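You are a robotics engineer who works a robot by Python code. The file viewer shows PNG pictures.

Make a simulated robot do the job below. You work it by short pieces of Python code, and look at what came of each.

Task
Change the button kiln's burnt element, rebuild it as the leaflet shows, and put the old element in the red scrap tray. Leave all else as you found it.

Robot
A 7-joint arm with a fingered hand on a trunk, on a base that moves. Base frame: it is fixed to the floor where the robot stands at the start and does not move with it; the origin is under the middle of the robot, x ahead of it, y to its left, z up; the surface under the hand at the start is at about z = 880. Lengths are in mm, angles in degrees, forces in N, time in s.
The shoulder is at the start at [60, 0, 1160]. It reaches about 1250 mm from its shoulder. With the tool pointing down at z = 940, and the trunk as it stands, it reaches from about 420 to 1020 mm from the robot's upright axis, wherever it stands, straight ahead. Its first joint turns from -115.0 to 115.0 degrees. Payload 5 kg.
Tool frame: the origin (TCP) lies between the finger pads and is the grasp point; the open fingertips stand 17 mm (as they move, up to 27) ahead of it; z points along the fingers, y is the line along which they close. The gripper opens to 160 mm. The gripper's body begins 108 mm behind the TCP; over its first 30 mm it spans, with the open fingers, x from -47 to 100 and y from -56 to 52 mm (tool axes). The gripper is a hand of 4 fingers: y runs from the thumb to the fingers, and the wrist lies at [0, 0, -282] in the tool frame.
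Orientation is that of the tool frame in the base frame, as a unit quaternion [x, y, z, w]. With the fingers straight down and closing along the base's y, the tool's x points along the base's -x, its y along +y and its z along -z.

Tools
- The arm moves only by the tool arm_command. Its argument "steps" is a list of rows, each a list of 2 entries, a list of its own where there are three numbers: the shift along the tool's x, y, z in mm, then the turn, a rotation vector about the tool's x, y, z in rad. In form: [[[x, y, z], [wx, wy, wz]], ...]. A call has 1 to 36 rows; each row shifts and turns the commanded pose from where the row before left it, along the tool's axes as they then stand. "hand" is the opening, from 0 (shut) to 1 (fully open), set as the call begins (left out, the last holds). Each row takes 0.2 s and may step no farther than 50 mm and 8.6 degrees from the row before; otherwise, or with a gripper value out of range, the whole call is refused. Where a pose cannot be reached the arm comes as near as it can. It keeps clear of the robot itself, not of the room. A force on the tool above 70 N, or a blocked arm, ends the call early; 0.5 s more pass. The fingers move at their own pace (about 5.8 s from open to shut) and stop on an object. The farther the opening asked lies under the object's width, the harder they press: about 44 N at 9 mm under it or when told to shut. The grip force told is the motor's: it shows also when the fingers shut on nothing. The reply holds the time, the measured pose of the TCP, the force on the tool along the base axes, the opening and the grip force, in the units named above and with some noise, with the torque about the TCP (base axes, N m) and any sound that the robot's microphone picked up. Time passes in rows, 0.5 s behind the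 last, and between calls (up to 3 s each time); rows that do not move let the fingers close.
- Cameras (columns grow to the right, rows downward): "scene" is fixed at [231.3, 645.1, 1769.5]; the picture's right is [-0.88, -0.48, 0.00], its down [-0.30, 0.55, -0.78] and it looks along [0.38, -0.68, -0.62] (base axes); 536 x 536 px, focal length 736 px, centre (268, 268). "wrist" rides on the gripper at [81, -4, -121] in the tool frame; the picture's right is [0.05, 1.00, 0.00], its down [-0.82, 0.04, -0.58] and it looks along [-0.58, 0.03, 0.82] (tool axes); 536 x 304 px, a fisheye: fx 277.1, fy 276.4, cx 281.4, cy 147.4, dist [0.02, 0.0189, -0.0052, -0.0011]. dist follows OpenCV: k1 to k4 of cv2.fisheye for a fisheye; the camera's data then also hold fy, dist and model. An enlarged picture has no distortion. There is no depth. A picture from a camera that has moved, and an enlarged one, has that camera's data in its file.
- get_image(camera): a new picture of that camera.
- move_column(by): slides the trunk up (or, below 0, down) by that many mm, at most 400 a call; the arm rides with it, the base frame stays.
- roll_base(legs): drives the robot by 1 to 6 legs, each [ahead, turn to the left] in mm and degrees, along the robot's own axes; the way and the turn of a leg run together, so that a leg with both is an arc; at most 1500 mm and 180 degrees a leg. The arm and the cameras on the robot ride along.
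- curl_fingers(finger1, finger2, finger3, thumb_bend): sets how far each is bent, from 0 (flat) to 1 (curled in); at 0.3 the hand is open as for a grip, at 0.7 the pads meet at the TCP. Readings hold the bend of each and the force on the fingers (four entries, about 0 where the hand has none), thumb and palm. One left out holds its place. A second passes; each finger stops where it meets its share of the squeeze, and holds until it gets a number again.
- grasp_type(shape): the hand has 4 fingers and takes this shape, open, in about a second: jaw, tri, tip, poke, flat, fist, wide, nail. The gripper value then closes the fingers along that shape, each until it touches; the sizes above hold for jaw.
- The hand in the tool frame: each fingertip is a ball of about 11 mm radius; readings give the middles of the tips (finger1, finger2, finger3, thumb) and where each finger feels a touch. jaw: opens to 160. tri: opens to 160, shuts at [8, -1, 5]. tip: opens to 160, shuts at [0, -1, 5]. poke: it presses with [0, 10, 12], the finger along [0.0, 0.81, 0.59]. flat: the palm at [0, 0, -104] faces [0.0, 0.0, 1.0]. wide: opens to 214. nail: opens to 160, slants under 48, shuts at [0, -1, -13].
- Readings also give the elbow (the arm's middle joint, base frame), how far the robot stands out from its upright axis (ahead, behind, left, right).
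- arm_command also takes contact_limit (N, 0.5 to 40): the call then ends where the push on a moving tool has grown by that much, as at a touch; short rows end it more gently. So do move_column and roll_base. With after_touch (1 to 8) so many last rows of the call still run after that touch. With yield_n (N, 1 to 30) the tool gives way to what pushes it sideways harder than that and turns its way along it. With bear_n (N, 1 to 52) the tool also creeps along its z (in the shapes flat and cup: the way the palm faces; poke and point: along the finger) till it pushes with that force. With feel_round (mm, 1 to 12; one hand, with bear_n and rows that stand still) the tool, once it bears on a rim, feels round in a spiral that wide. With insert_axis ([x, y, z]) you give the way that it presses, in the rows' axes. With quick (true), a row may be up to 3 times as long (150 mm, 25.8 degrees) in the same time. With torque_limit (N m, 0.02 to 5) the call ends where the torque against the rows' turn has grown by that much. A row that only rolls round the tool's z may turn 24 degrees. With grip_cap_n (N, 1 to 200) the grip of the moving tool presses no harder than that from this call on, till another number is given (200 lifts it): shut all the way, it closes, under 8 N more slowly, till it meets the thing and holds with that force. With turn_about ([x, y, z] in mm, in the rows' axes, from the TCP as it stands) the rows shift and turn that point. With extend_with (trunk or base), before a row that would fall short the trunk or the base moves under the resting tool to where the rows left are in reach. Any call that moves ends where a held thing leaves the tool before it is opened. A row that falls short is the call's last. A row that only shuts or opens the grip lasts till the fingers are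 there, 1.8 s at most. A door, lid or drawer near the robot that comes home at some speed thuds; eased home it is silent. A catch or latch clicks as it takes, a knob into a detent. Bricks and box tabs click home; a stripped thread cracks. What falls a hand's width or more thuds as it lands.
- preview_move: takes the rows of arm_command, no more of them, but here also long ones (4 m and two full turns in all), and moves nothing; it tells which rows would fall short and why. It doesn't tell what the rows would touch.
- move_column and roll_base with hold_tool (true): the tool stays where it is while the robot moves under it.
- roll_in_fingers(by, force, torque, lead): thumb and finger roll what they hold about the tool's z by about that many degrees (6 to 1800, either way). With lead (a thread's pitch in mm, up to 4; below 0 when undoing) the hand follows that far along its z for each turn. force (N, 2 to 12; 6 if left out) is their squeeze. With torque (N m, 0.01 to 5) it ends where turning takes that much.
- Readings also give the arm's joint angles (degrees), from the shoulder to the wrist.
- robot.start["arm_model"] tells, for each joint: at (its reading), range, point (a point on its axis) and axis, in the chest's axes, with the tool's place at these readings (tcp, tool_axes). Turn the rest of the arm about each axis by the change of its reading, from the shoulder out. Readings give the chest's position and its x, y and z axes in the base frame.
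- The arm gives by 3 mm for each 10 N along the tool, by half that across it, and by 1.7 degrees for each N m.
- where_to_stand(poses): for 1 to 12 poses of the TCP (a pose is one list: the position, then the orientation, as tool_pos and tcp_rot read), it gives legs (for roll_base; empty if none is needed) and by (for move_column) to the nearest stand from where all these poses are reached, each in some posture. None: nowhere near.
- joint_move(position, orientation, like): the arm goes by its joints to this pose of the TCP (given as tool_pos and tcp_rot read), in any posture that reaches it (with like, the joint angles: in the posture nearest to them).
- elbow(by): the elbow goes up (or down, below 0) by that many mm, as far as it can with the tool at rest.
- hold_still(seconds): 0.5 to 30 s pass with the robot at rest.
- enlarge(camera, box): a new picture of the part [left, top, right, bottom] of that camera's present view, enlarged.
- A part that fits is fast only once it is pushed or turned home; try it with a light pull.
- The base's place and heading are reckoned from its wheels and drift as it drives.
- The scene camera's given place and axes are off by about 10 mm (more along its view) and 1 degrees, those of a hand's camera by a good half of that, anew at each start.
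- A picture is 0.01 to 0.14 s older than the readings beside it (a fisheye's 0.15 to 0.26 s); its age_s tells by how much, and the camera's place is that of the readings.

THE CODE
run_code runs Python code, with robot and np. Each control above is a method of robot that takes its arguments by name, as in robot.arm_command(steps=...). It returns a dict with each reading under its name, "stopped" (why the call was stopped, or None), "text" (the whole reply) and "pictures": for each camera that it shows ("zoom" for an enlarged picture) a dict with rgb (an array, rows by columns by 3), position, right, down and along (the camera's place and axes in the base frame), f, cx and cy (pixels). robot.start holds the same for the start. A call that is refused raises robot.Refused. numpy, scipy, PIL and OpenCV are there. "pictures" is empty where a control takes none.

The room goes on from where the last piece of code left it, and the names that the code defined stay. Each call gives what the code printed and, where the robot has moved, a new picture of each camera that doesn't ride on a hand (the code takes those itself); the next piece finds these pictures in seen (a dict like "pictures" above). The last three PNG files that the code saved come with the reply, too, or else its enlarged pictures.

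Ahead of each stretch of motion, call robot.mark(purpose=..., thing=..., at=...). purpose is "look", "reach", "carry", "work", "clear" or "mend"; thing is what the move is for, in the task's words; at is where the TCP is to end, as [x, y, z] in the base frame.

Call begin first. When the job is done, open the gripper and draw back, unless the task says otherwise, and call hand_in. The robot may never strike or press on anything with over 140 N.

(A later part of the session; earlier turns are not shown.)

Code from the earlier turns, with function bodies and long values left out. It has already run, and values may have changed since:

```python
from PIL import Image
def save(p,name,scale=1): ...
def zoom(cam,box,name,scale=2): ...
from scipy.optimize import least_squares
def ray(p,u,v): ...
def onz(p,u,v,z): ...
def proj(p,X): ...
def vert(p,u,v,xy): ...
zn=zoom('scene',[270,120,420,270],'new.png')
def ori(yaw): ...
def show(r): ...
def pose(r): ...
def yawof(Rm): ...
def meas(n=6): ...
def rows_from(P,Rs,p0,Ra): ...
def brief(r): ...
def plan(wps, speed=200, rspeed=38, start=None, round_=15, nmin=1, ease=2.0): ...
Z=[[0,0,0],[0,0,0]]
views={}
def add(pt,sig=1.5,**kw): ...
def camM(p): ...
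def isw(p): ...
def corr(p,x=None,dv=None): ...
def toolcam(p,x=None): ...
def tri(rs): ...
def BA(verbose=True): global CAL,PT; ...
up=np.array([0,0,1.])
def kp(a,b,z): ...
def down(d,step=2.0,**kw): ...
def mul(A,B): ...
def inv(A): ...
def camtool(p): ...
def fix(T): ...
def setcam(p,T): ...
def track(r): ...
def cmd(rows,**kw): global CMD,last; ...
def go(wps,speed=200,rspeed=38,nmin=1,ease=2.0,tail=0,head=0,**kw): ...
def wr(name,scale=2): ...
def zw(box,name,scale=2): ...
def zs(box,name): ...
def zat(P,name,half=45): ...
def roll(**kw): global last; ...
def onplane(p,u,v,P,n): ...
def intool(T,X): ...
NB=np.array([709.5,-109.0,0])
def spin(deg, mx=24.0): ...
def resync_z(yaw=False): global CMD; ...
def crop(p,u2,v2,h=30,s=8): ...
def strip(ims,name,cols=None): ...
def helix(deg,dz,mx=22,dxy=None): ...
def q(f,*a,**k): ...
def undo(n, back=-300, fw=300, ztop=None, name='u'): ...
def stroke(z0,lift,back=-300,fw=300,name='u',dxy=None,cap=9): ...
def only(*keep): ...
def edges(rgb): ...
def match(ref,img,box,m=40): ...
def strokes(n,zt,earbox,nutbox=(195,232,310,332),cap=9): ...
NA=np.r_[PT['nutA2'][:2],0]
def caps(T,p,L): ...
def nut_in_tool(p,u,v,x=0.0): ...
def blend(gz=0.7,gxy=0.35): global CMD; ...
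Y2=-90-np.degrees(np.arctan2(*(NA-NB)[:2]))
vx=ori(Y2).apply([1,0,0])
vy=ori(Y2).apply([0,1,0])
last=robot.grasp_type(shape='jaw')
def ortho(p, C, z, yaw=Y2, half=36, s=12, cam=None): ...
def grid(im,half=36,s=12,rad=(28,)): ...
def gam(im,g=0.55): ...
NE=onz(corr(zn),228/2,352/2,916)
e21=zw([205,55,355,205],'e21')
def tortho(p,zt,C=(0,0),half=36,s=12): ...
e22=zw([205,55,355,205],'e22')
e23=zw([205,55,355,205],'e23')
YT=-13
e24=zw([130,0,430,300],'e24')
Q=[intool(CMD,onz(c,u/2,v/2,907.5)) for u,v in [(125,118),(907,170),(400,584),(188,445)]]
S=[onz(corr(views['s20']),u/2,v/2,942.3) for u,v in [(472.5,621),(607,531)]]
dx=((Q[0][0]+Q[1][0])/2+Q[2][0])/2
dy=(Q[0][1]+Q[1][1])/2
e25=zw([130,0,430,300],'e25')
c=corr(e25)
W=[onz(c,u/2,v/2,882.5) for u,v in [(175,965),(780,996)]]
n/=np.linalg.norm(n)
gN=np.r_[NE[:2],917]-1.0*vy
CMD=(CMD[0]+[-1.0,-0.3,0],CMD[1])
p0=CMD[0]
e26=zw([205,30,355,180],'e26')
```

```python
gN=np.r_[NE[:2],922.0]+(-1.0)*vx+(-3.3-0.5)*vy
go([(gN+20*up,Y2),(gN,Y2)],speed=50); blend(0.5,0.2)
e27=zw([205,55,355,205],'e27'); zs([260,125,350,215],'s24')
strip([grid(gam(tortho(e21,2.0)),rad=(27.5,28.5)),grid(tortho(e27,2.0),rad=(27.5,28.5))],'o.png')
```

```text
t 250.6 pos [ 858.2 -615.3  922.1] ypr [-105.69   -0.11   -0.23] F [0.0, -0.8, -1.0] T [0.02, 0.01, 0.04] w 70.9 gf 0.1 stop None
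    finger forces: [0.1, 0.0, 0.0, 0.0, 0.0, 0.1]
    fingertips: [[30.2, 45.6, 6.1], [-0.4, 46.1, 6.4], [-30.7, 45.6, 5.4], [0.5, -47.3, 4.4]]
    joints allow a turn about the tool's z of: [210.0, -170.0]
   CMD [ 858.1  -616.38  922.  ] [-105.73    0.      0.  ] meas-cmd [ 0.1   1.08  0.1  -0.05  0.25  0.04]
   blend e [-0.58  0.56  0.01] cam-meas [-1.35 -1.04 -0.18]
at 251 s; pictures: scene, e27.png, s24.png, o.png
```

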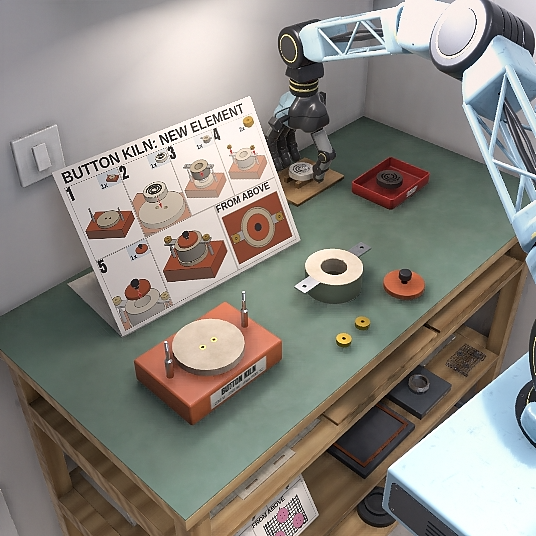

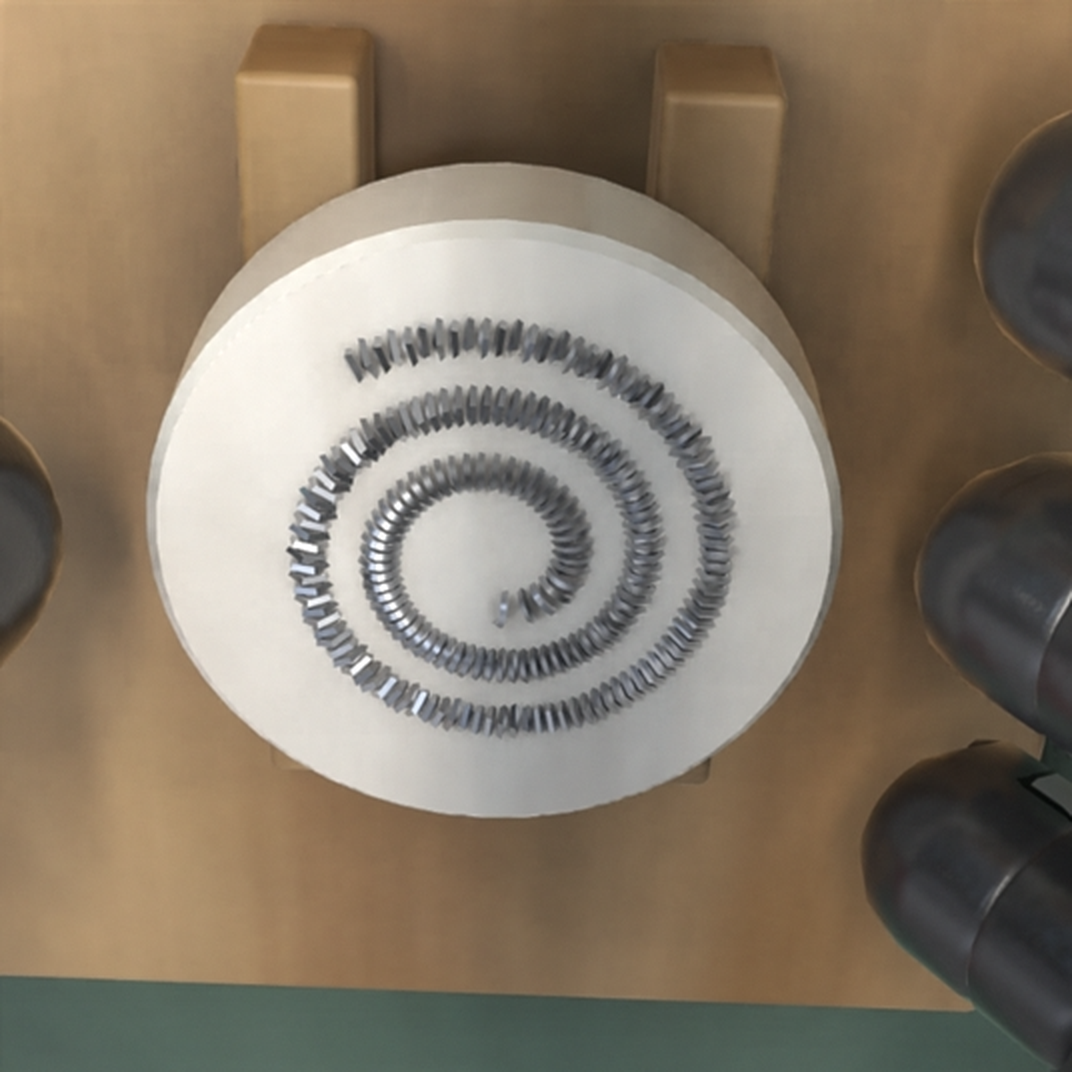

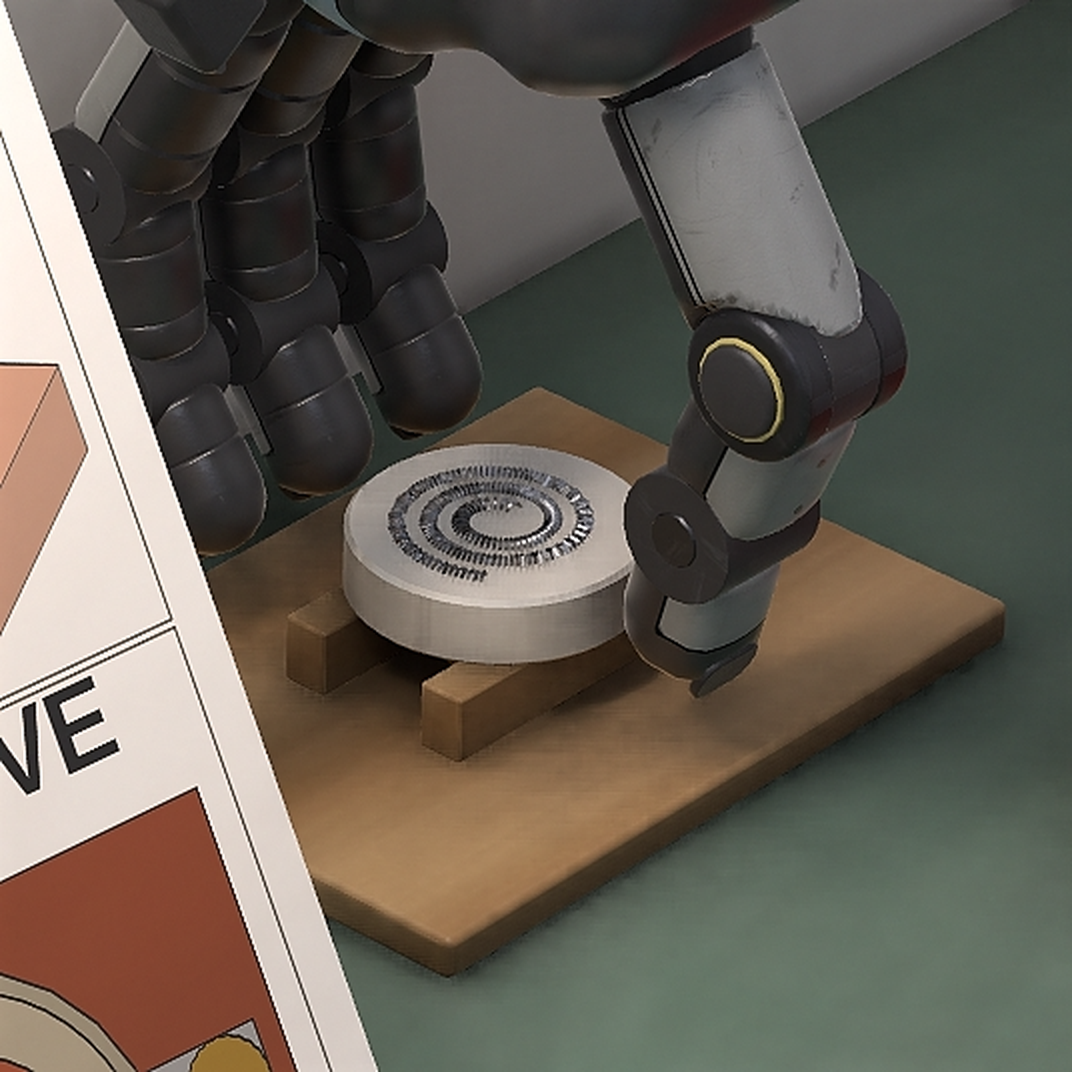

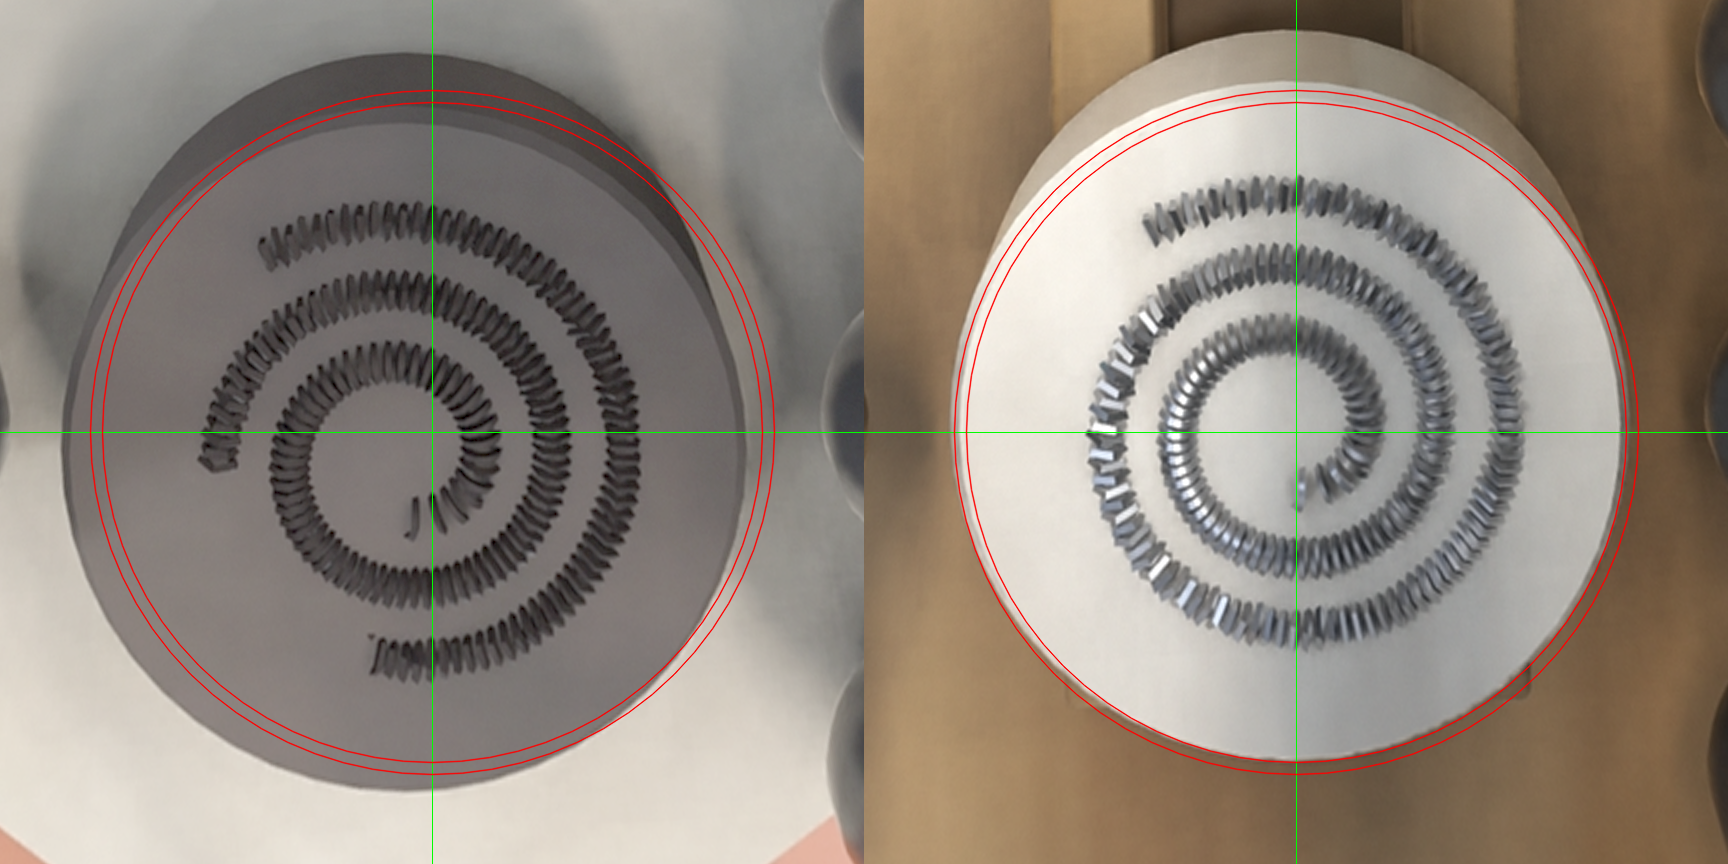

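```python
cmd([[[0,-1.5,1.0],[0,0,0]]]+[Z]*7,hand=0.0,grip_cap_n=26)
e28=zw([205,55,355,205],'e28')
strip([grid(gam(tortho(e23,2.0)),rad=(27.5,28.5)),grid(tortho(e28,2.0),rad=(27.5,28.5))],'o.png')
```

```text
t 252.7 pos [ 857.8 -616.   921.3] ypr [-105.69   -0.18   -0.14] F [0.1, -0.9, 1.4] T [-0.03, 0.01, 0.04] w 45.4 gf 3.8 stop None
    mean force: [0.11, 0.0, 0.26]
    finger forces: [0.0, 0.0, 1.6, 0.1, 0.4, 0.0]
    fingertips: [[30.9, 24.5, 6.5], [0.0, 39.3, 7.0], [-29.9, 25.4, 7.3], [-0.2, -40.2, 3.7]]
    touch: [-, -, [-34.4, 23.1, 18.8], -]
    joints allow a turn about the tool's z of: [210.0, -170.0]
   CMD [ 856.54 -615.86  921.  ] [-105.73    0.      0.  ] meas-cmd [ 1.26 -0.14  0.3  -0.14  0.18  0.04]
at 253 s; pictures: scene, e28.png, o.png
```

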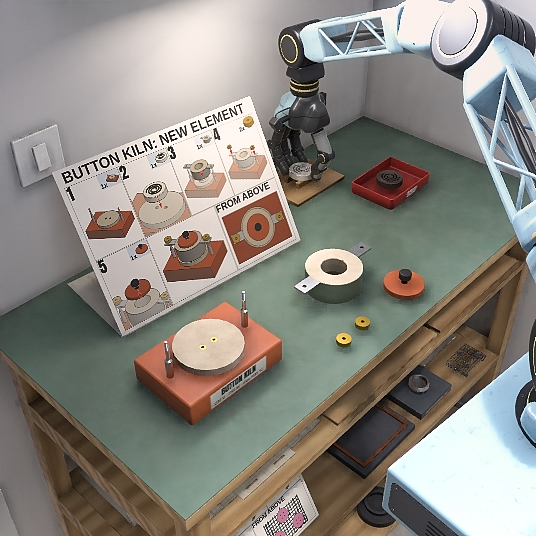

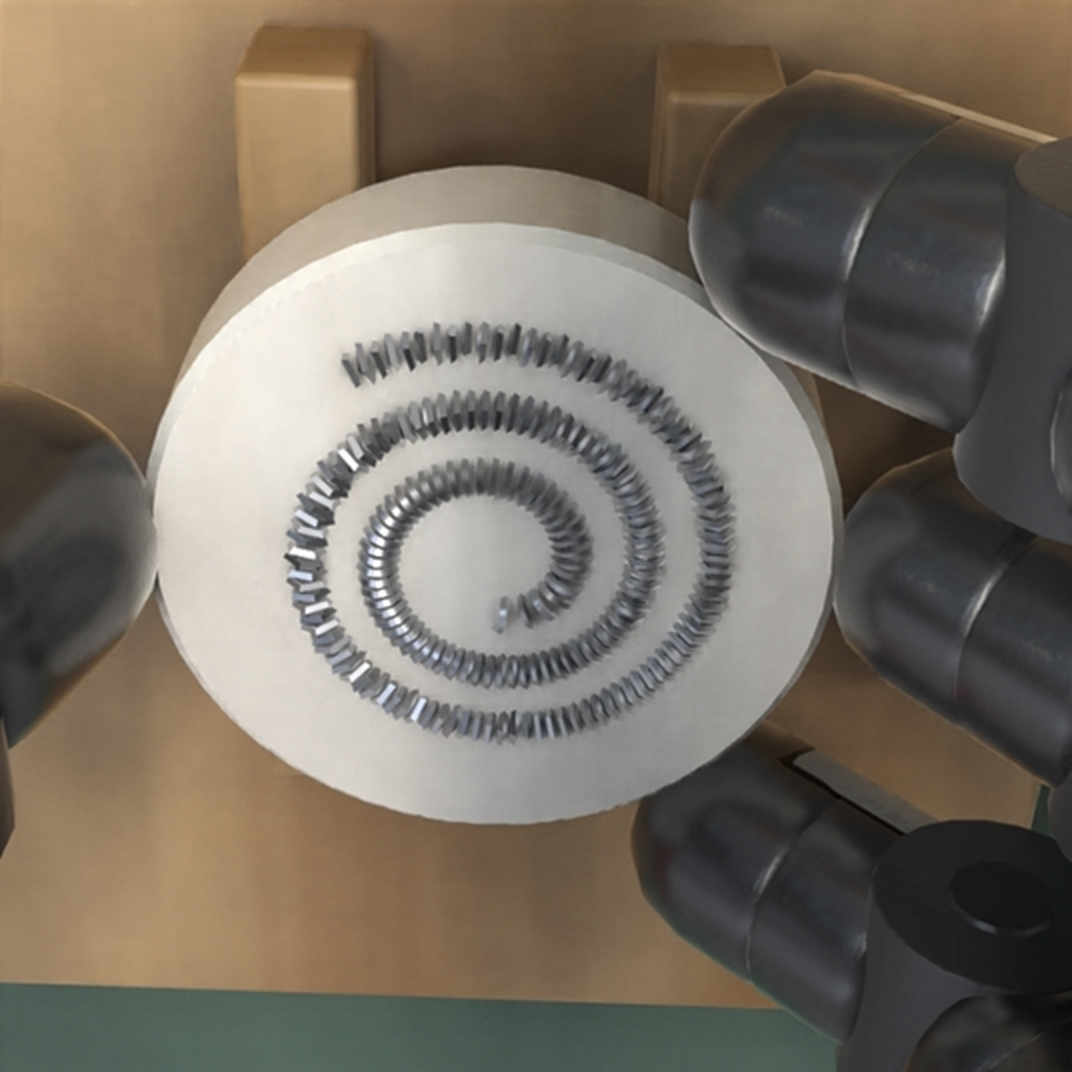

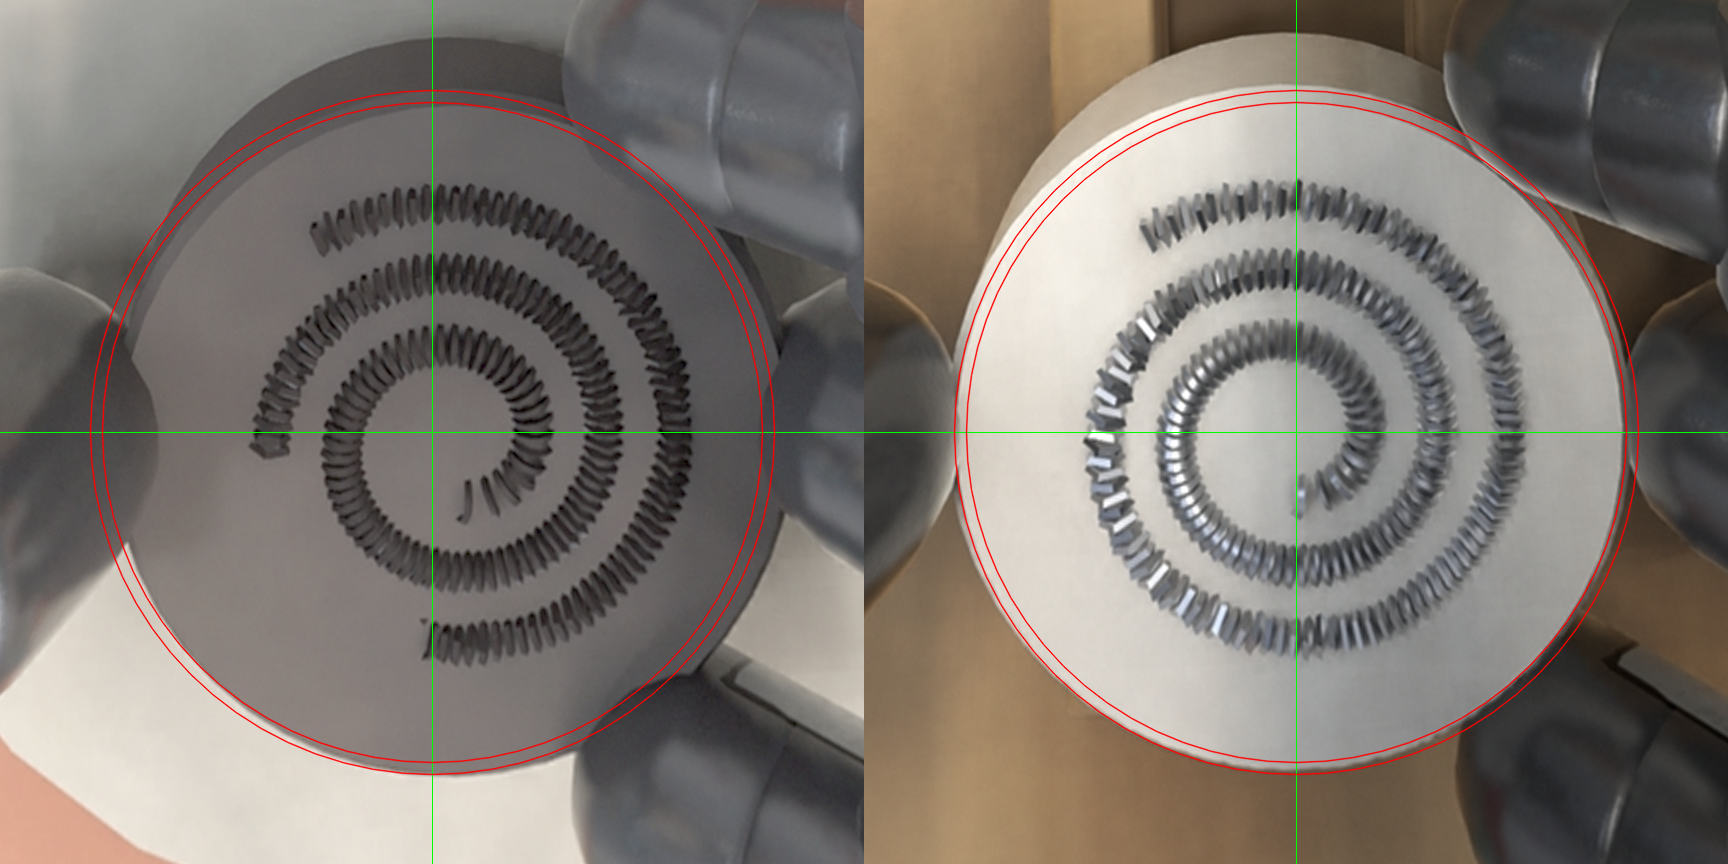

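```python
cmd([[[0,0,-0.5],[0,0,0]]]+[Z]*3)
e29=zw([205,55,355,205],'e29'); zs([260,125,350,215],'s25')
strip([grid(gam(tortho(e23,2.0)),rad=(27.5,28.5)),grid(tortho(e29,2.0),rad=(27.5,28.5))],'o.png')
```

```text
t 254.3 pos [ 857.7 -616.   921.1] ypr [-105.69   -0.09   -0.07] F [-0.5, -0.1, 0.3] T [0.05, -0.05, 0.0] w 41.8 gf 16.6 stop None
    mean force: [0.2, -0.09, 0.38]
    finger forces: [5.0, 4.7, 2.9, 0.1, 12.6, 0.0]
    fingertips: [[29.5, 20.8, 5.7], [0.5, 37.2, 6.6], [-29.7, 20.7, 6.6], [-0.2, -37.5, 4.6]]
    touch: [[24.2, 16.0, 8.5], [0.9, 28.6, 7.1], [-22.4, 16.7, 5.9], [-1.1, -27.6, 4.6]]
    joints allow a turn about the tool's z of: [210.0, -170.0]
   CMD [ 856.54 -615.86  921.5 ] [-105.73    0.      0.  ] meas-cmd [ 1.16 -0.14 -0.4  -0.07  0.09  0.04]
at 254 s; pictures: scene, e29.png, s25.png, o.png
```

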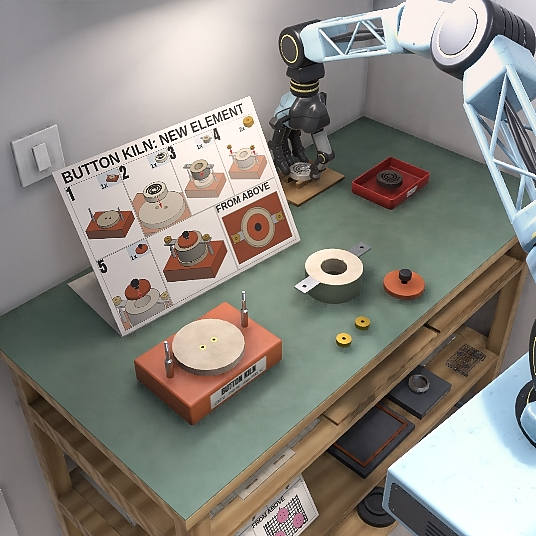

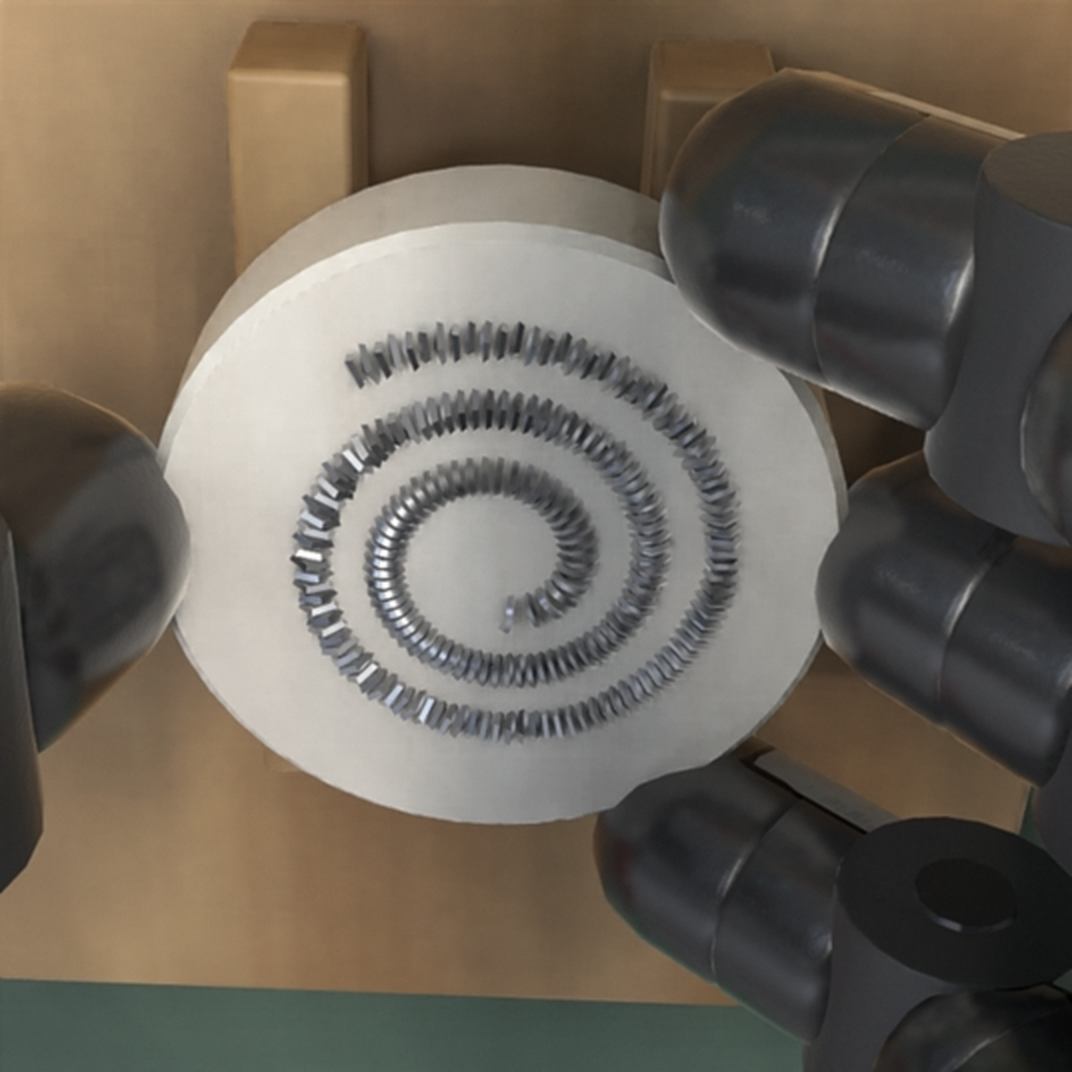

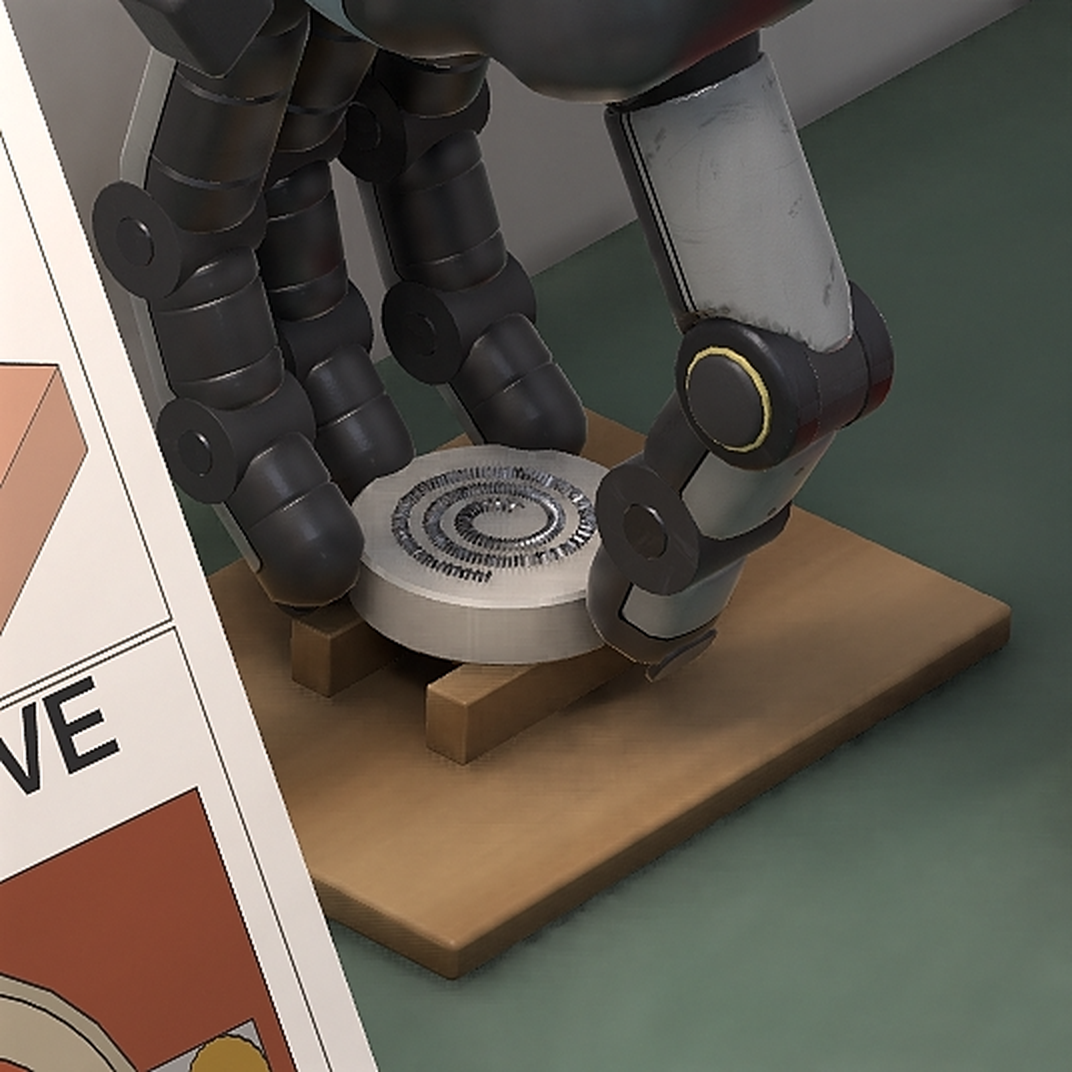

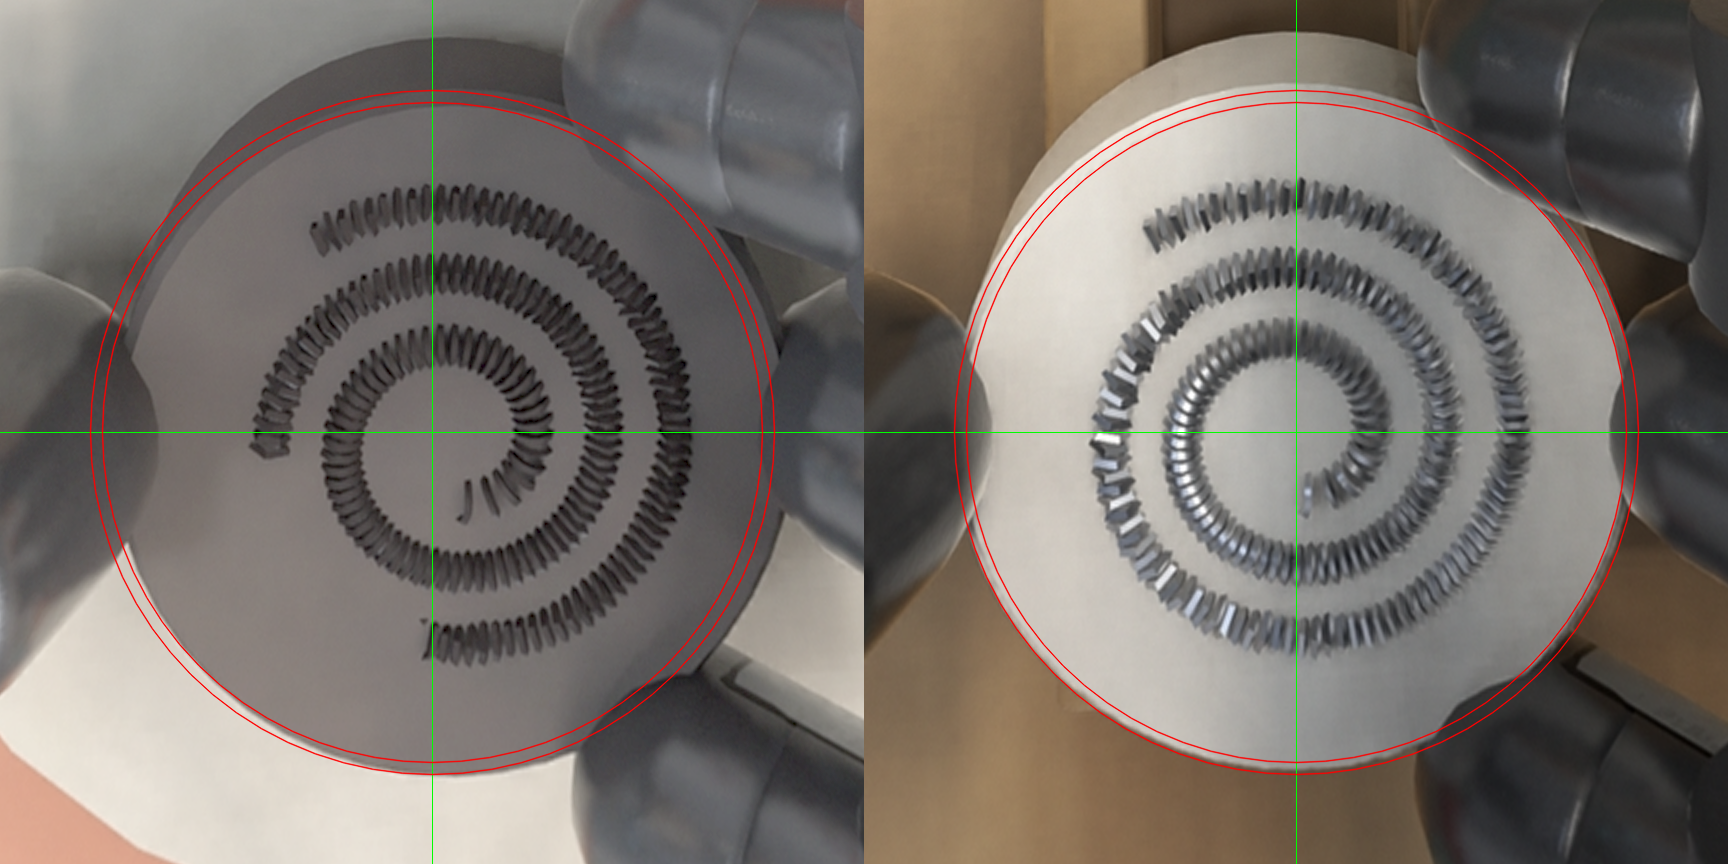

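```python
SK=np.array([731.3,-32.9,0])
robot.mark(purpose='carry',thing='new element',at=(SK+958*up).tolist())
p0=CMD[0]; h=SK-1.0*vy+0.6*vx
go([(p0+22*up,Y2,50),(p0+50*up-15*vy,Y2,140),([730,-560,1010],Y2),([668,-400,1040],Y2),(h+1052*up-90*vx-10*vy,Y2),(h+1048*up-5*vx,Y2,180),(h+1005*up,Y2,120),(h+974*up,Y2,60)],speed=230,head=1); blend(0.5,0.2)
e30=zw([205,55,355,205],'e30'); zs([163,295,253,385],'s26')
strip([grid(gam(tortho(e23,2.0)),rad=(27.5,28.5)),grid(tortho(e30,2.0),rad=(27.5,28.5))],'o.png')
```

```text
t 259.8 pos [733.6 -30.8 973.1] ypr [-105.69   -0.11   -0.23] F [0.0, -0.1, -0.4] T [-0.01, 0.0, 0.01] w 40.2 gf 26.1 stop None
    finger forces: [7.8, 8.3, 6.1, 0.0, 22.5, 0.0]
    fingertips: [[29.5, 20.8, 5.7], [0.5, 37.2, 6.6], [-30.5, 20.1, 5.9], [0.3, -36.4, 4.2]]
    touch: [[24.0, 16.9, 7.1], [0.8, 28.9, 7.2], [-23.2, 15.7, 6.5], [-1.3, -27.1, 4.5]]
    joints allow a turn about the tool's z of: [210.0, -250.0]
   CMD [730.5  -32.05 974.  ] [-105.73    0.      0.  ] meas-cmd [ 3.1   1.25 -0.9  -0.05  0.25  0.04]
   blend e [ 2.18  0.73 -1.03] cam-meas [-1.83 -1.05 -0.26]
at 260 s; pictures: scene, e30.png, s26.png, o.png
```

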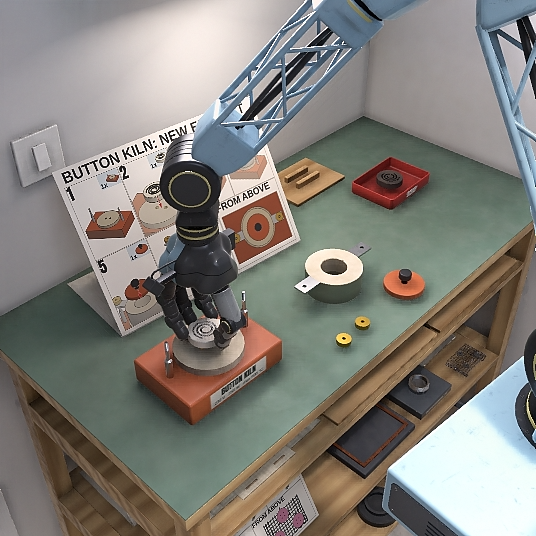

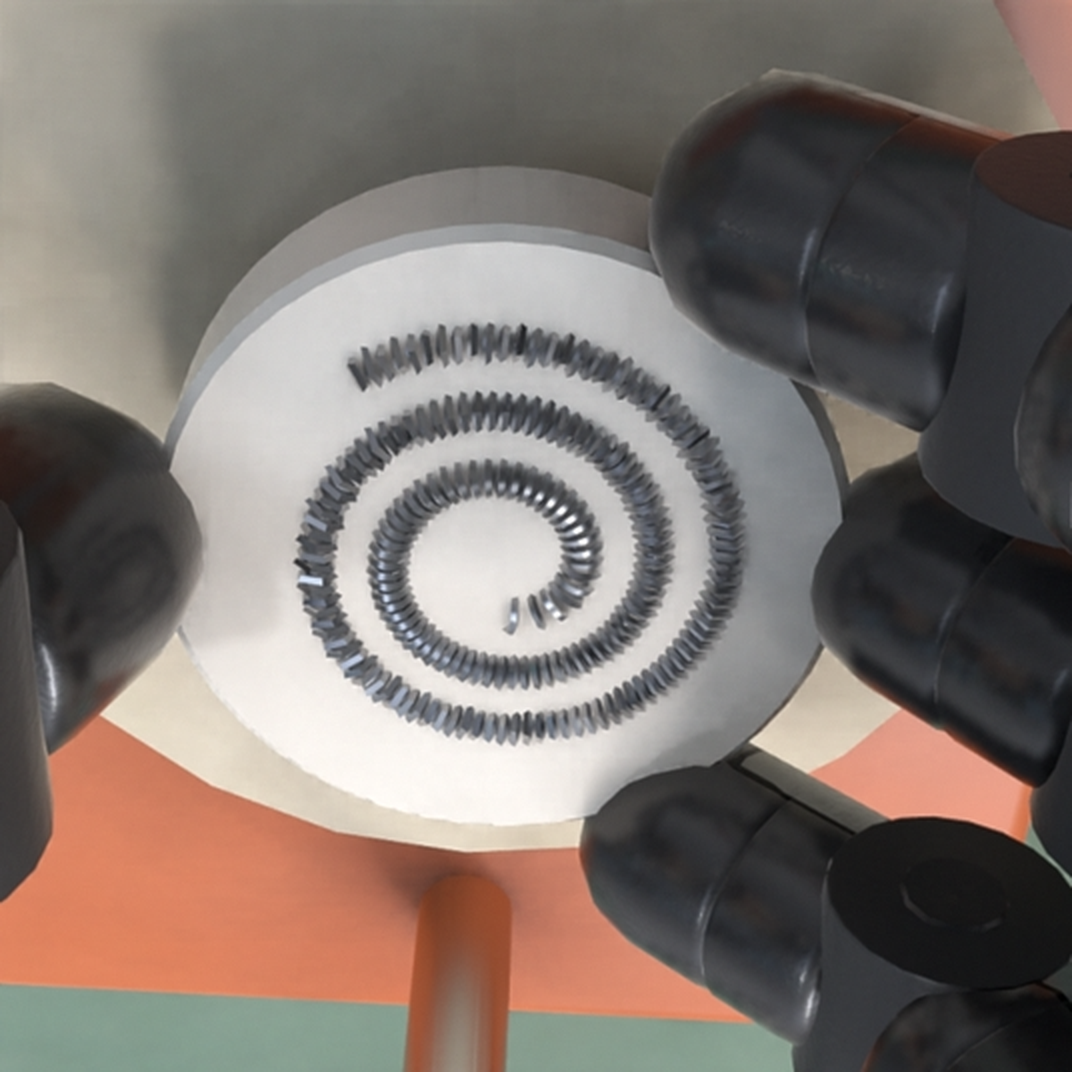

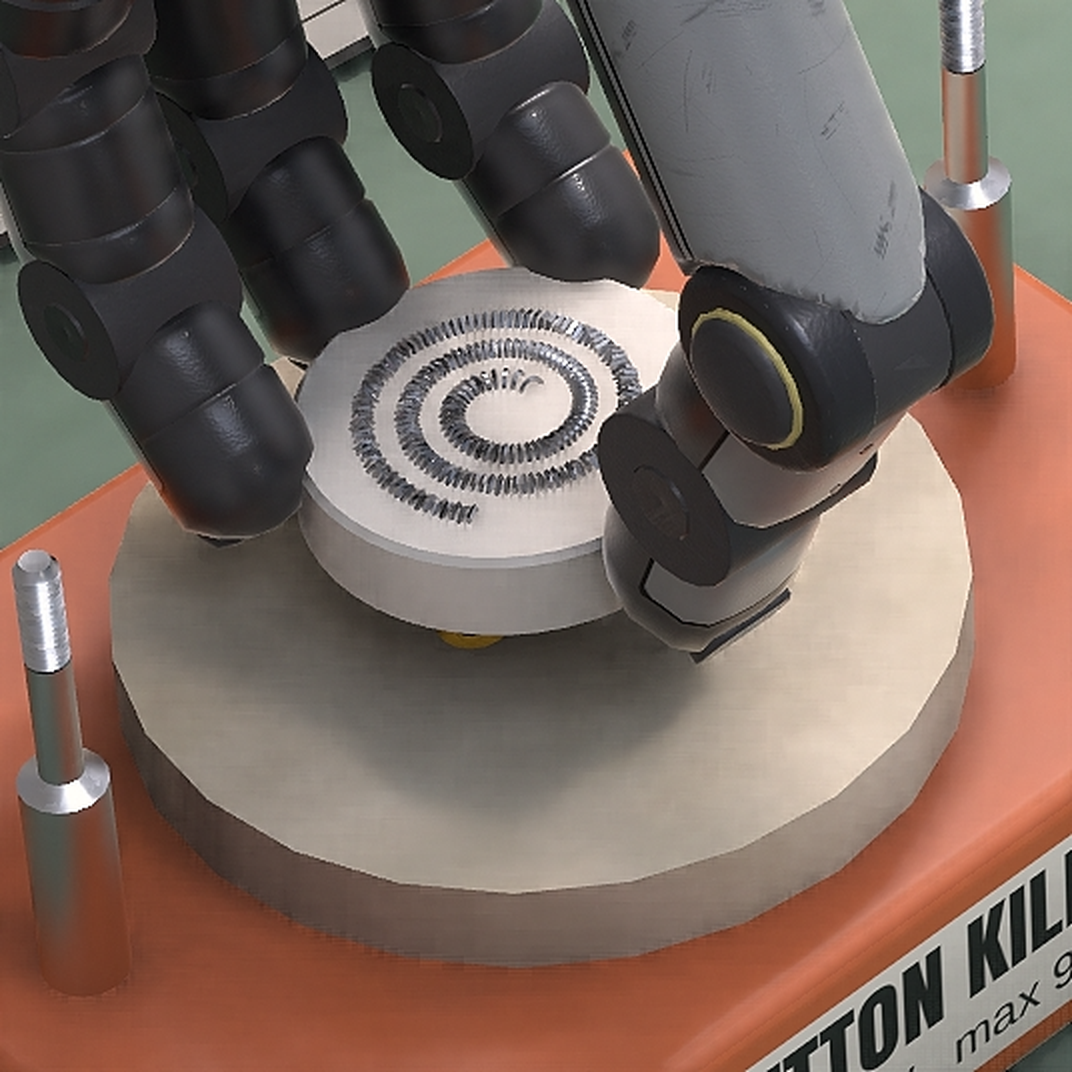

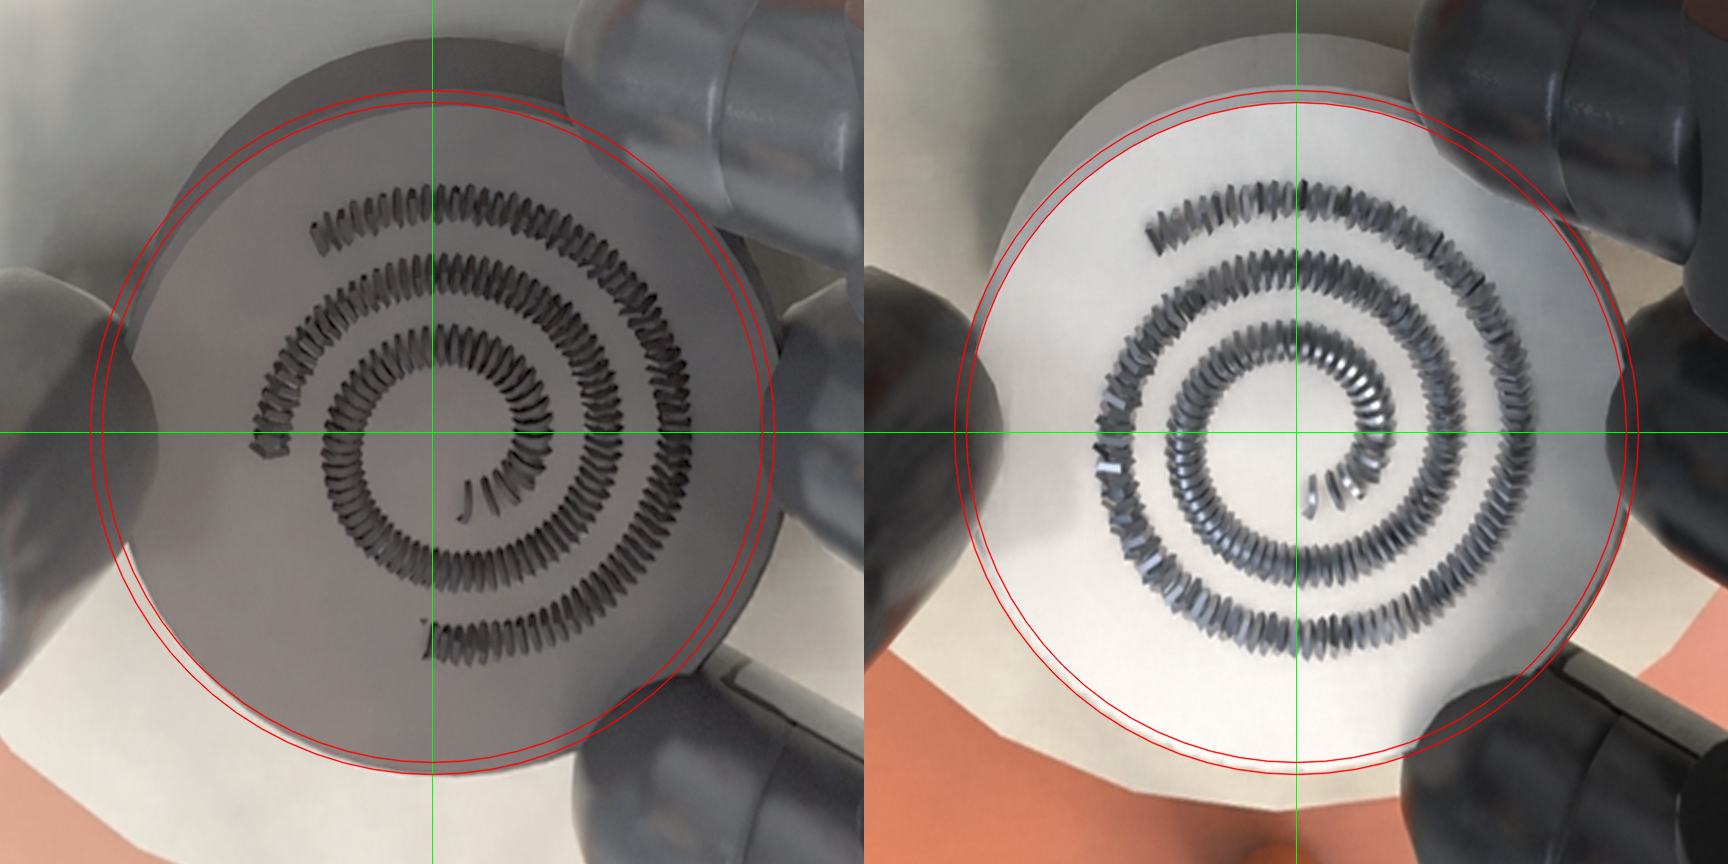

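```python
def solveD(scene_new,vertex_new,view_s,view_w):
    cs=corr(views['s18']); old=[onz(cs,u/2,v/2,956.3) for u,v in [(558,474),(496,605)]]
    cw=corr(e22); V=onz(cw,487/2,957/2,942.3)
    inhand=-0.35*vy+0.1*vx-0.4*up
    def f(D):
        r=[(proj(corr(view_s),o+D)[0]*2-n)/7 for o,n in zip(old,scene_new)]
        r.append((proj(cw,V-(D-inhand))[0]*2-vertex_new)/6)
        return np.concatenate(r)
    s=least_squares(f,np.zeros(3)); D=s.x; print('a %.2f b %.2f z %.2f'%(D@vx,D@vy,D[2]),s.fun); return D
D=solveD([(530,381),(472,513)],(470,852),views['s26'],e30)
strip([crop(e22,487,957,90,3),crop(e30,470,852,90,3),crop(views['s18'],520,510,90,3),crop(views['s26'],494,418,90,3)],'cmp.png',2)
```

```text
a 1.23 b 1.96 z 16.87 [ 0.56 -0.4  -0.14 -0.6   0.12  0.8 ]
at 260 s; pictures: cmp.png
```

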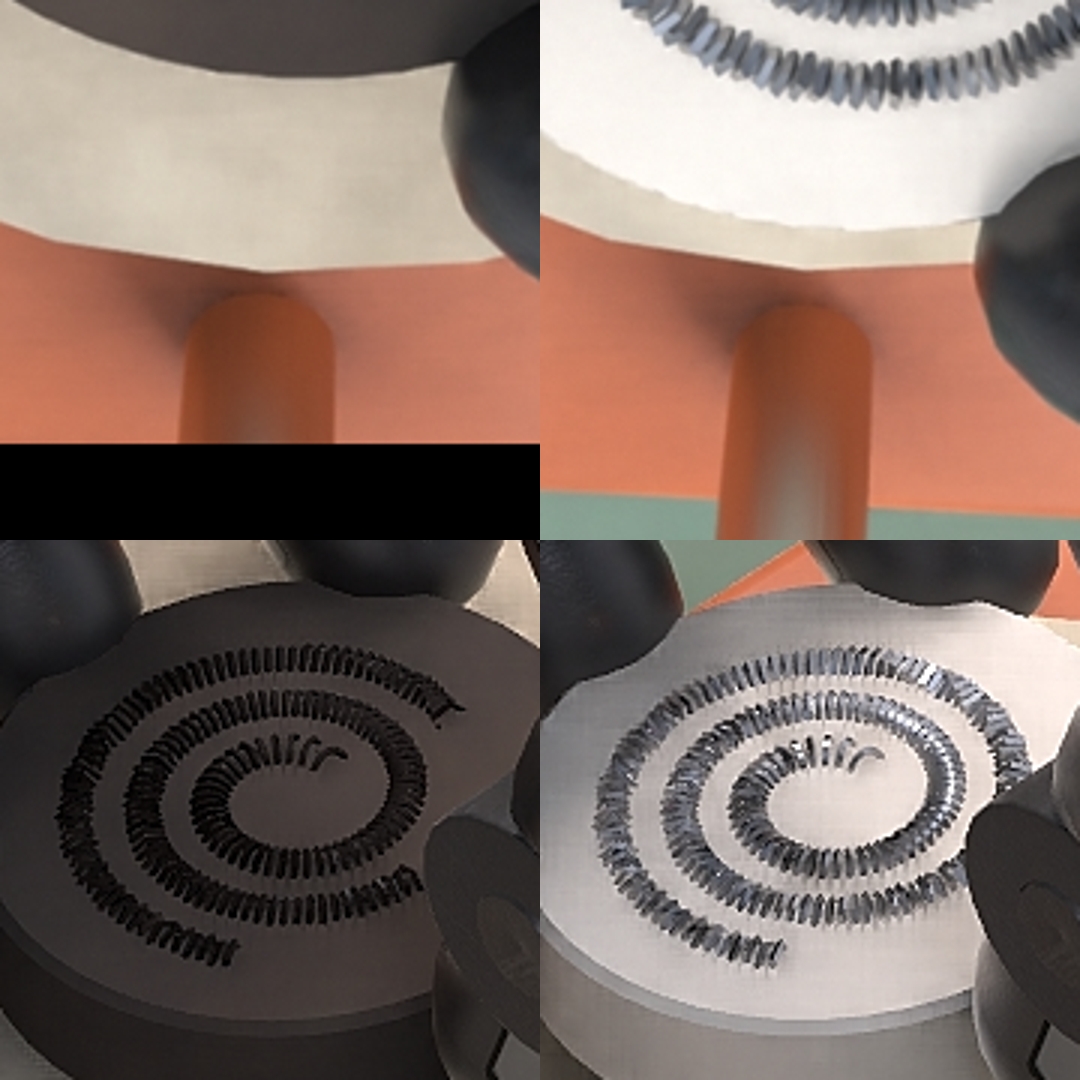

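```python
tA=zw([225,0,335,10],'tA'); tB=zw([240,215,310,285],'tB')
print(proj(corr(tA),NA+1001.1*up)*2,proj(corr(tB),NB+1001.1*up)*2)
strip([Image.fromarray(views[k]['rgb']) for k in ('refChA','refChB')],'cmp.png',2)
```

```text
[[589.97 297.53]] [[449.1 630.3]]
at 260 s; pictures: tA.png, tB.png, cmp.png
```

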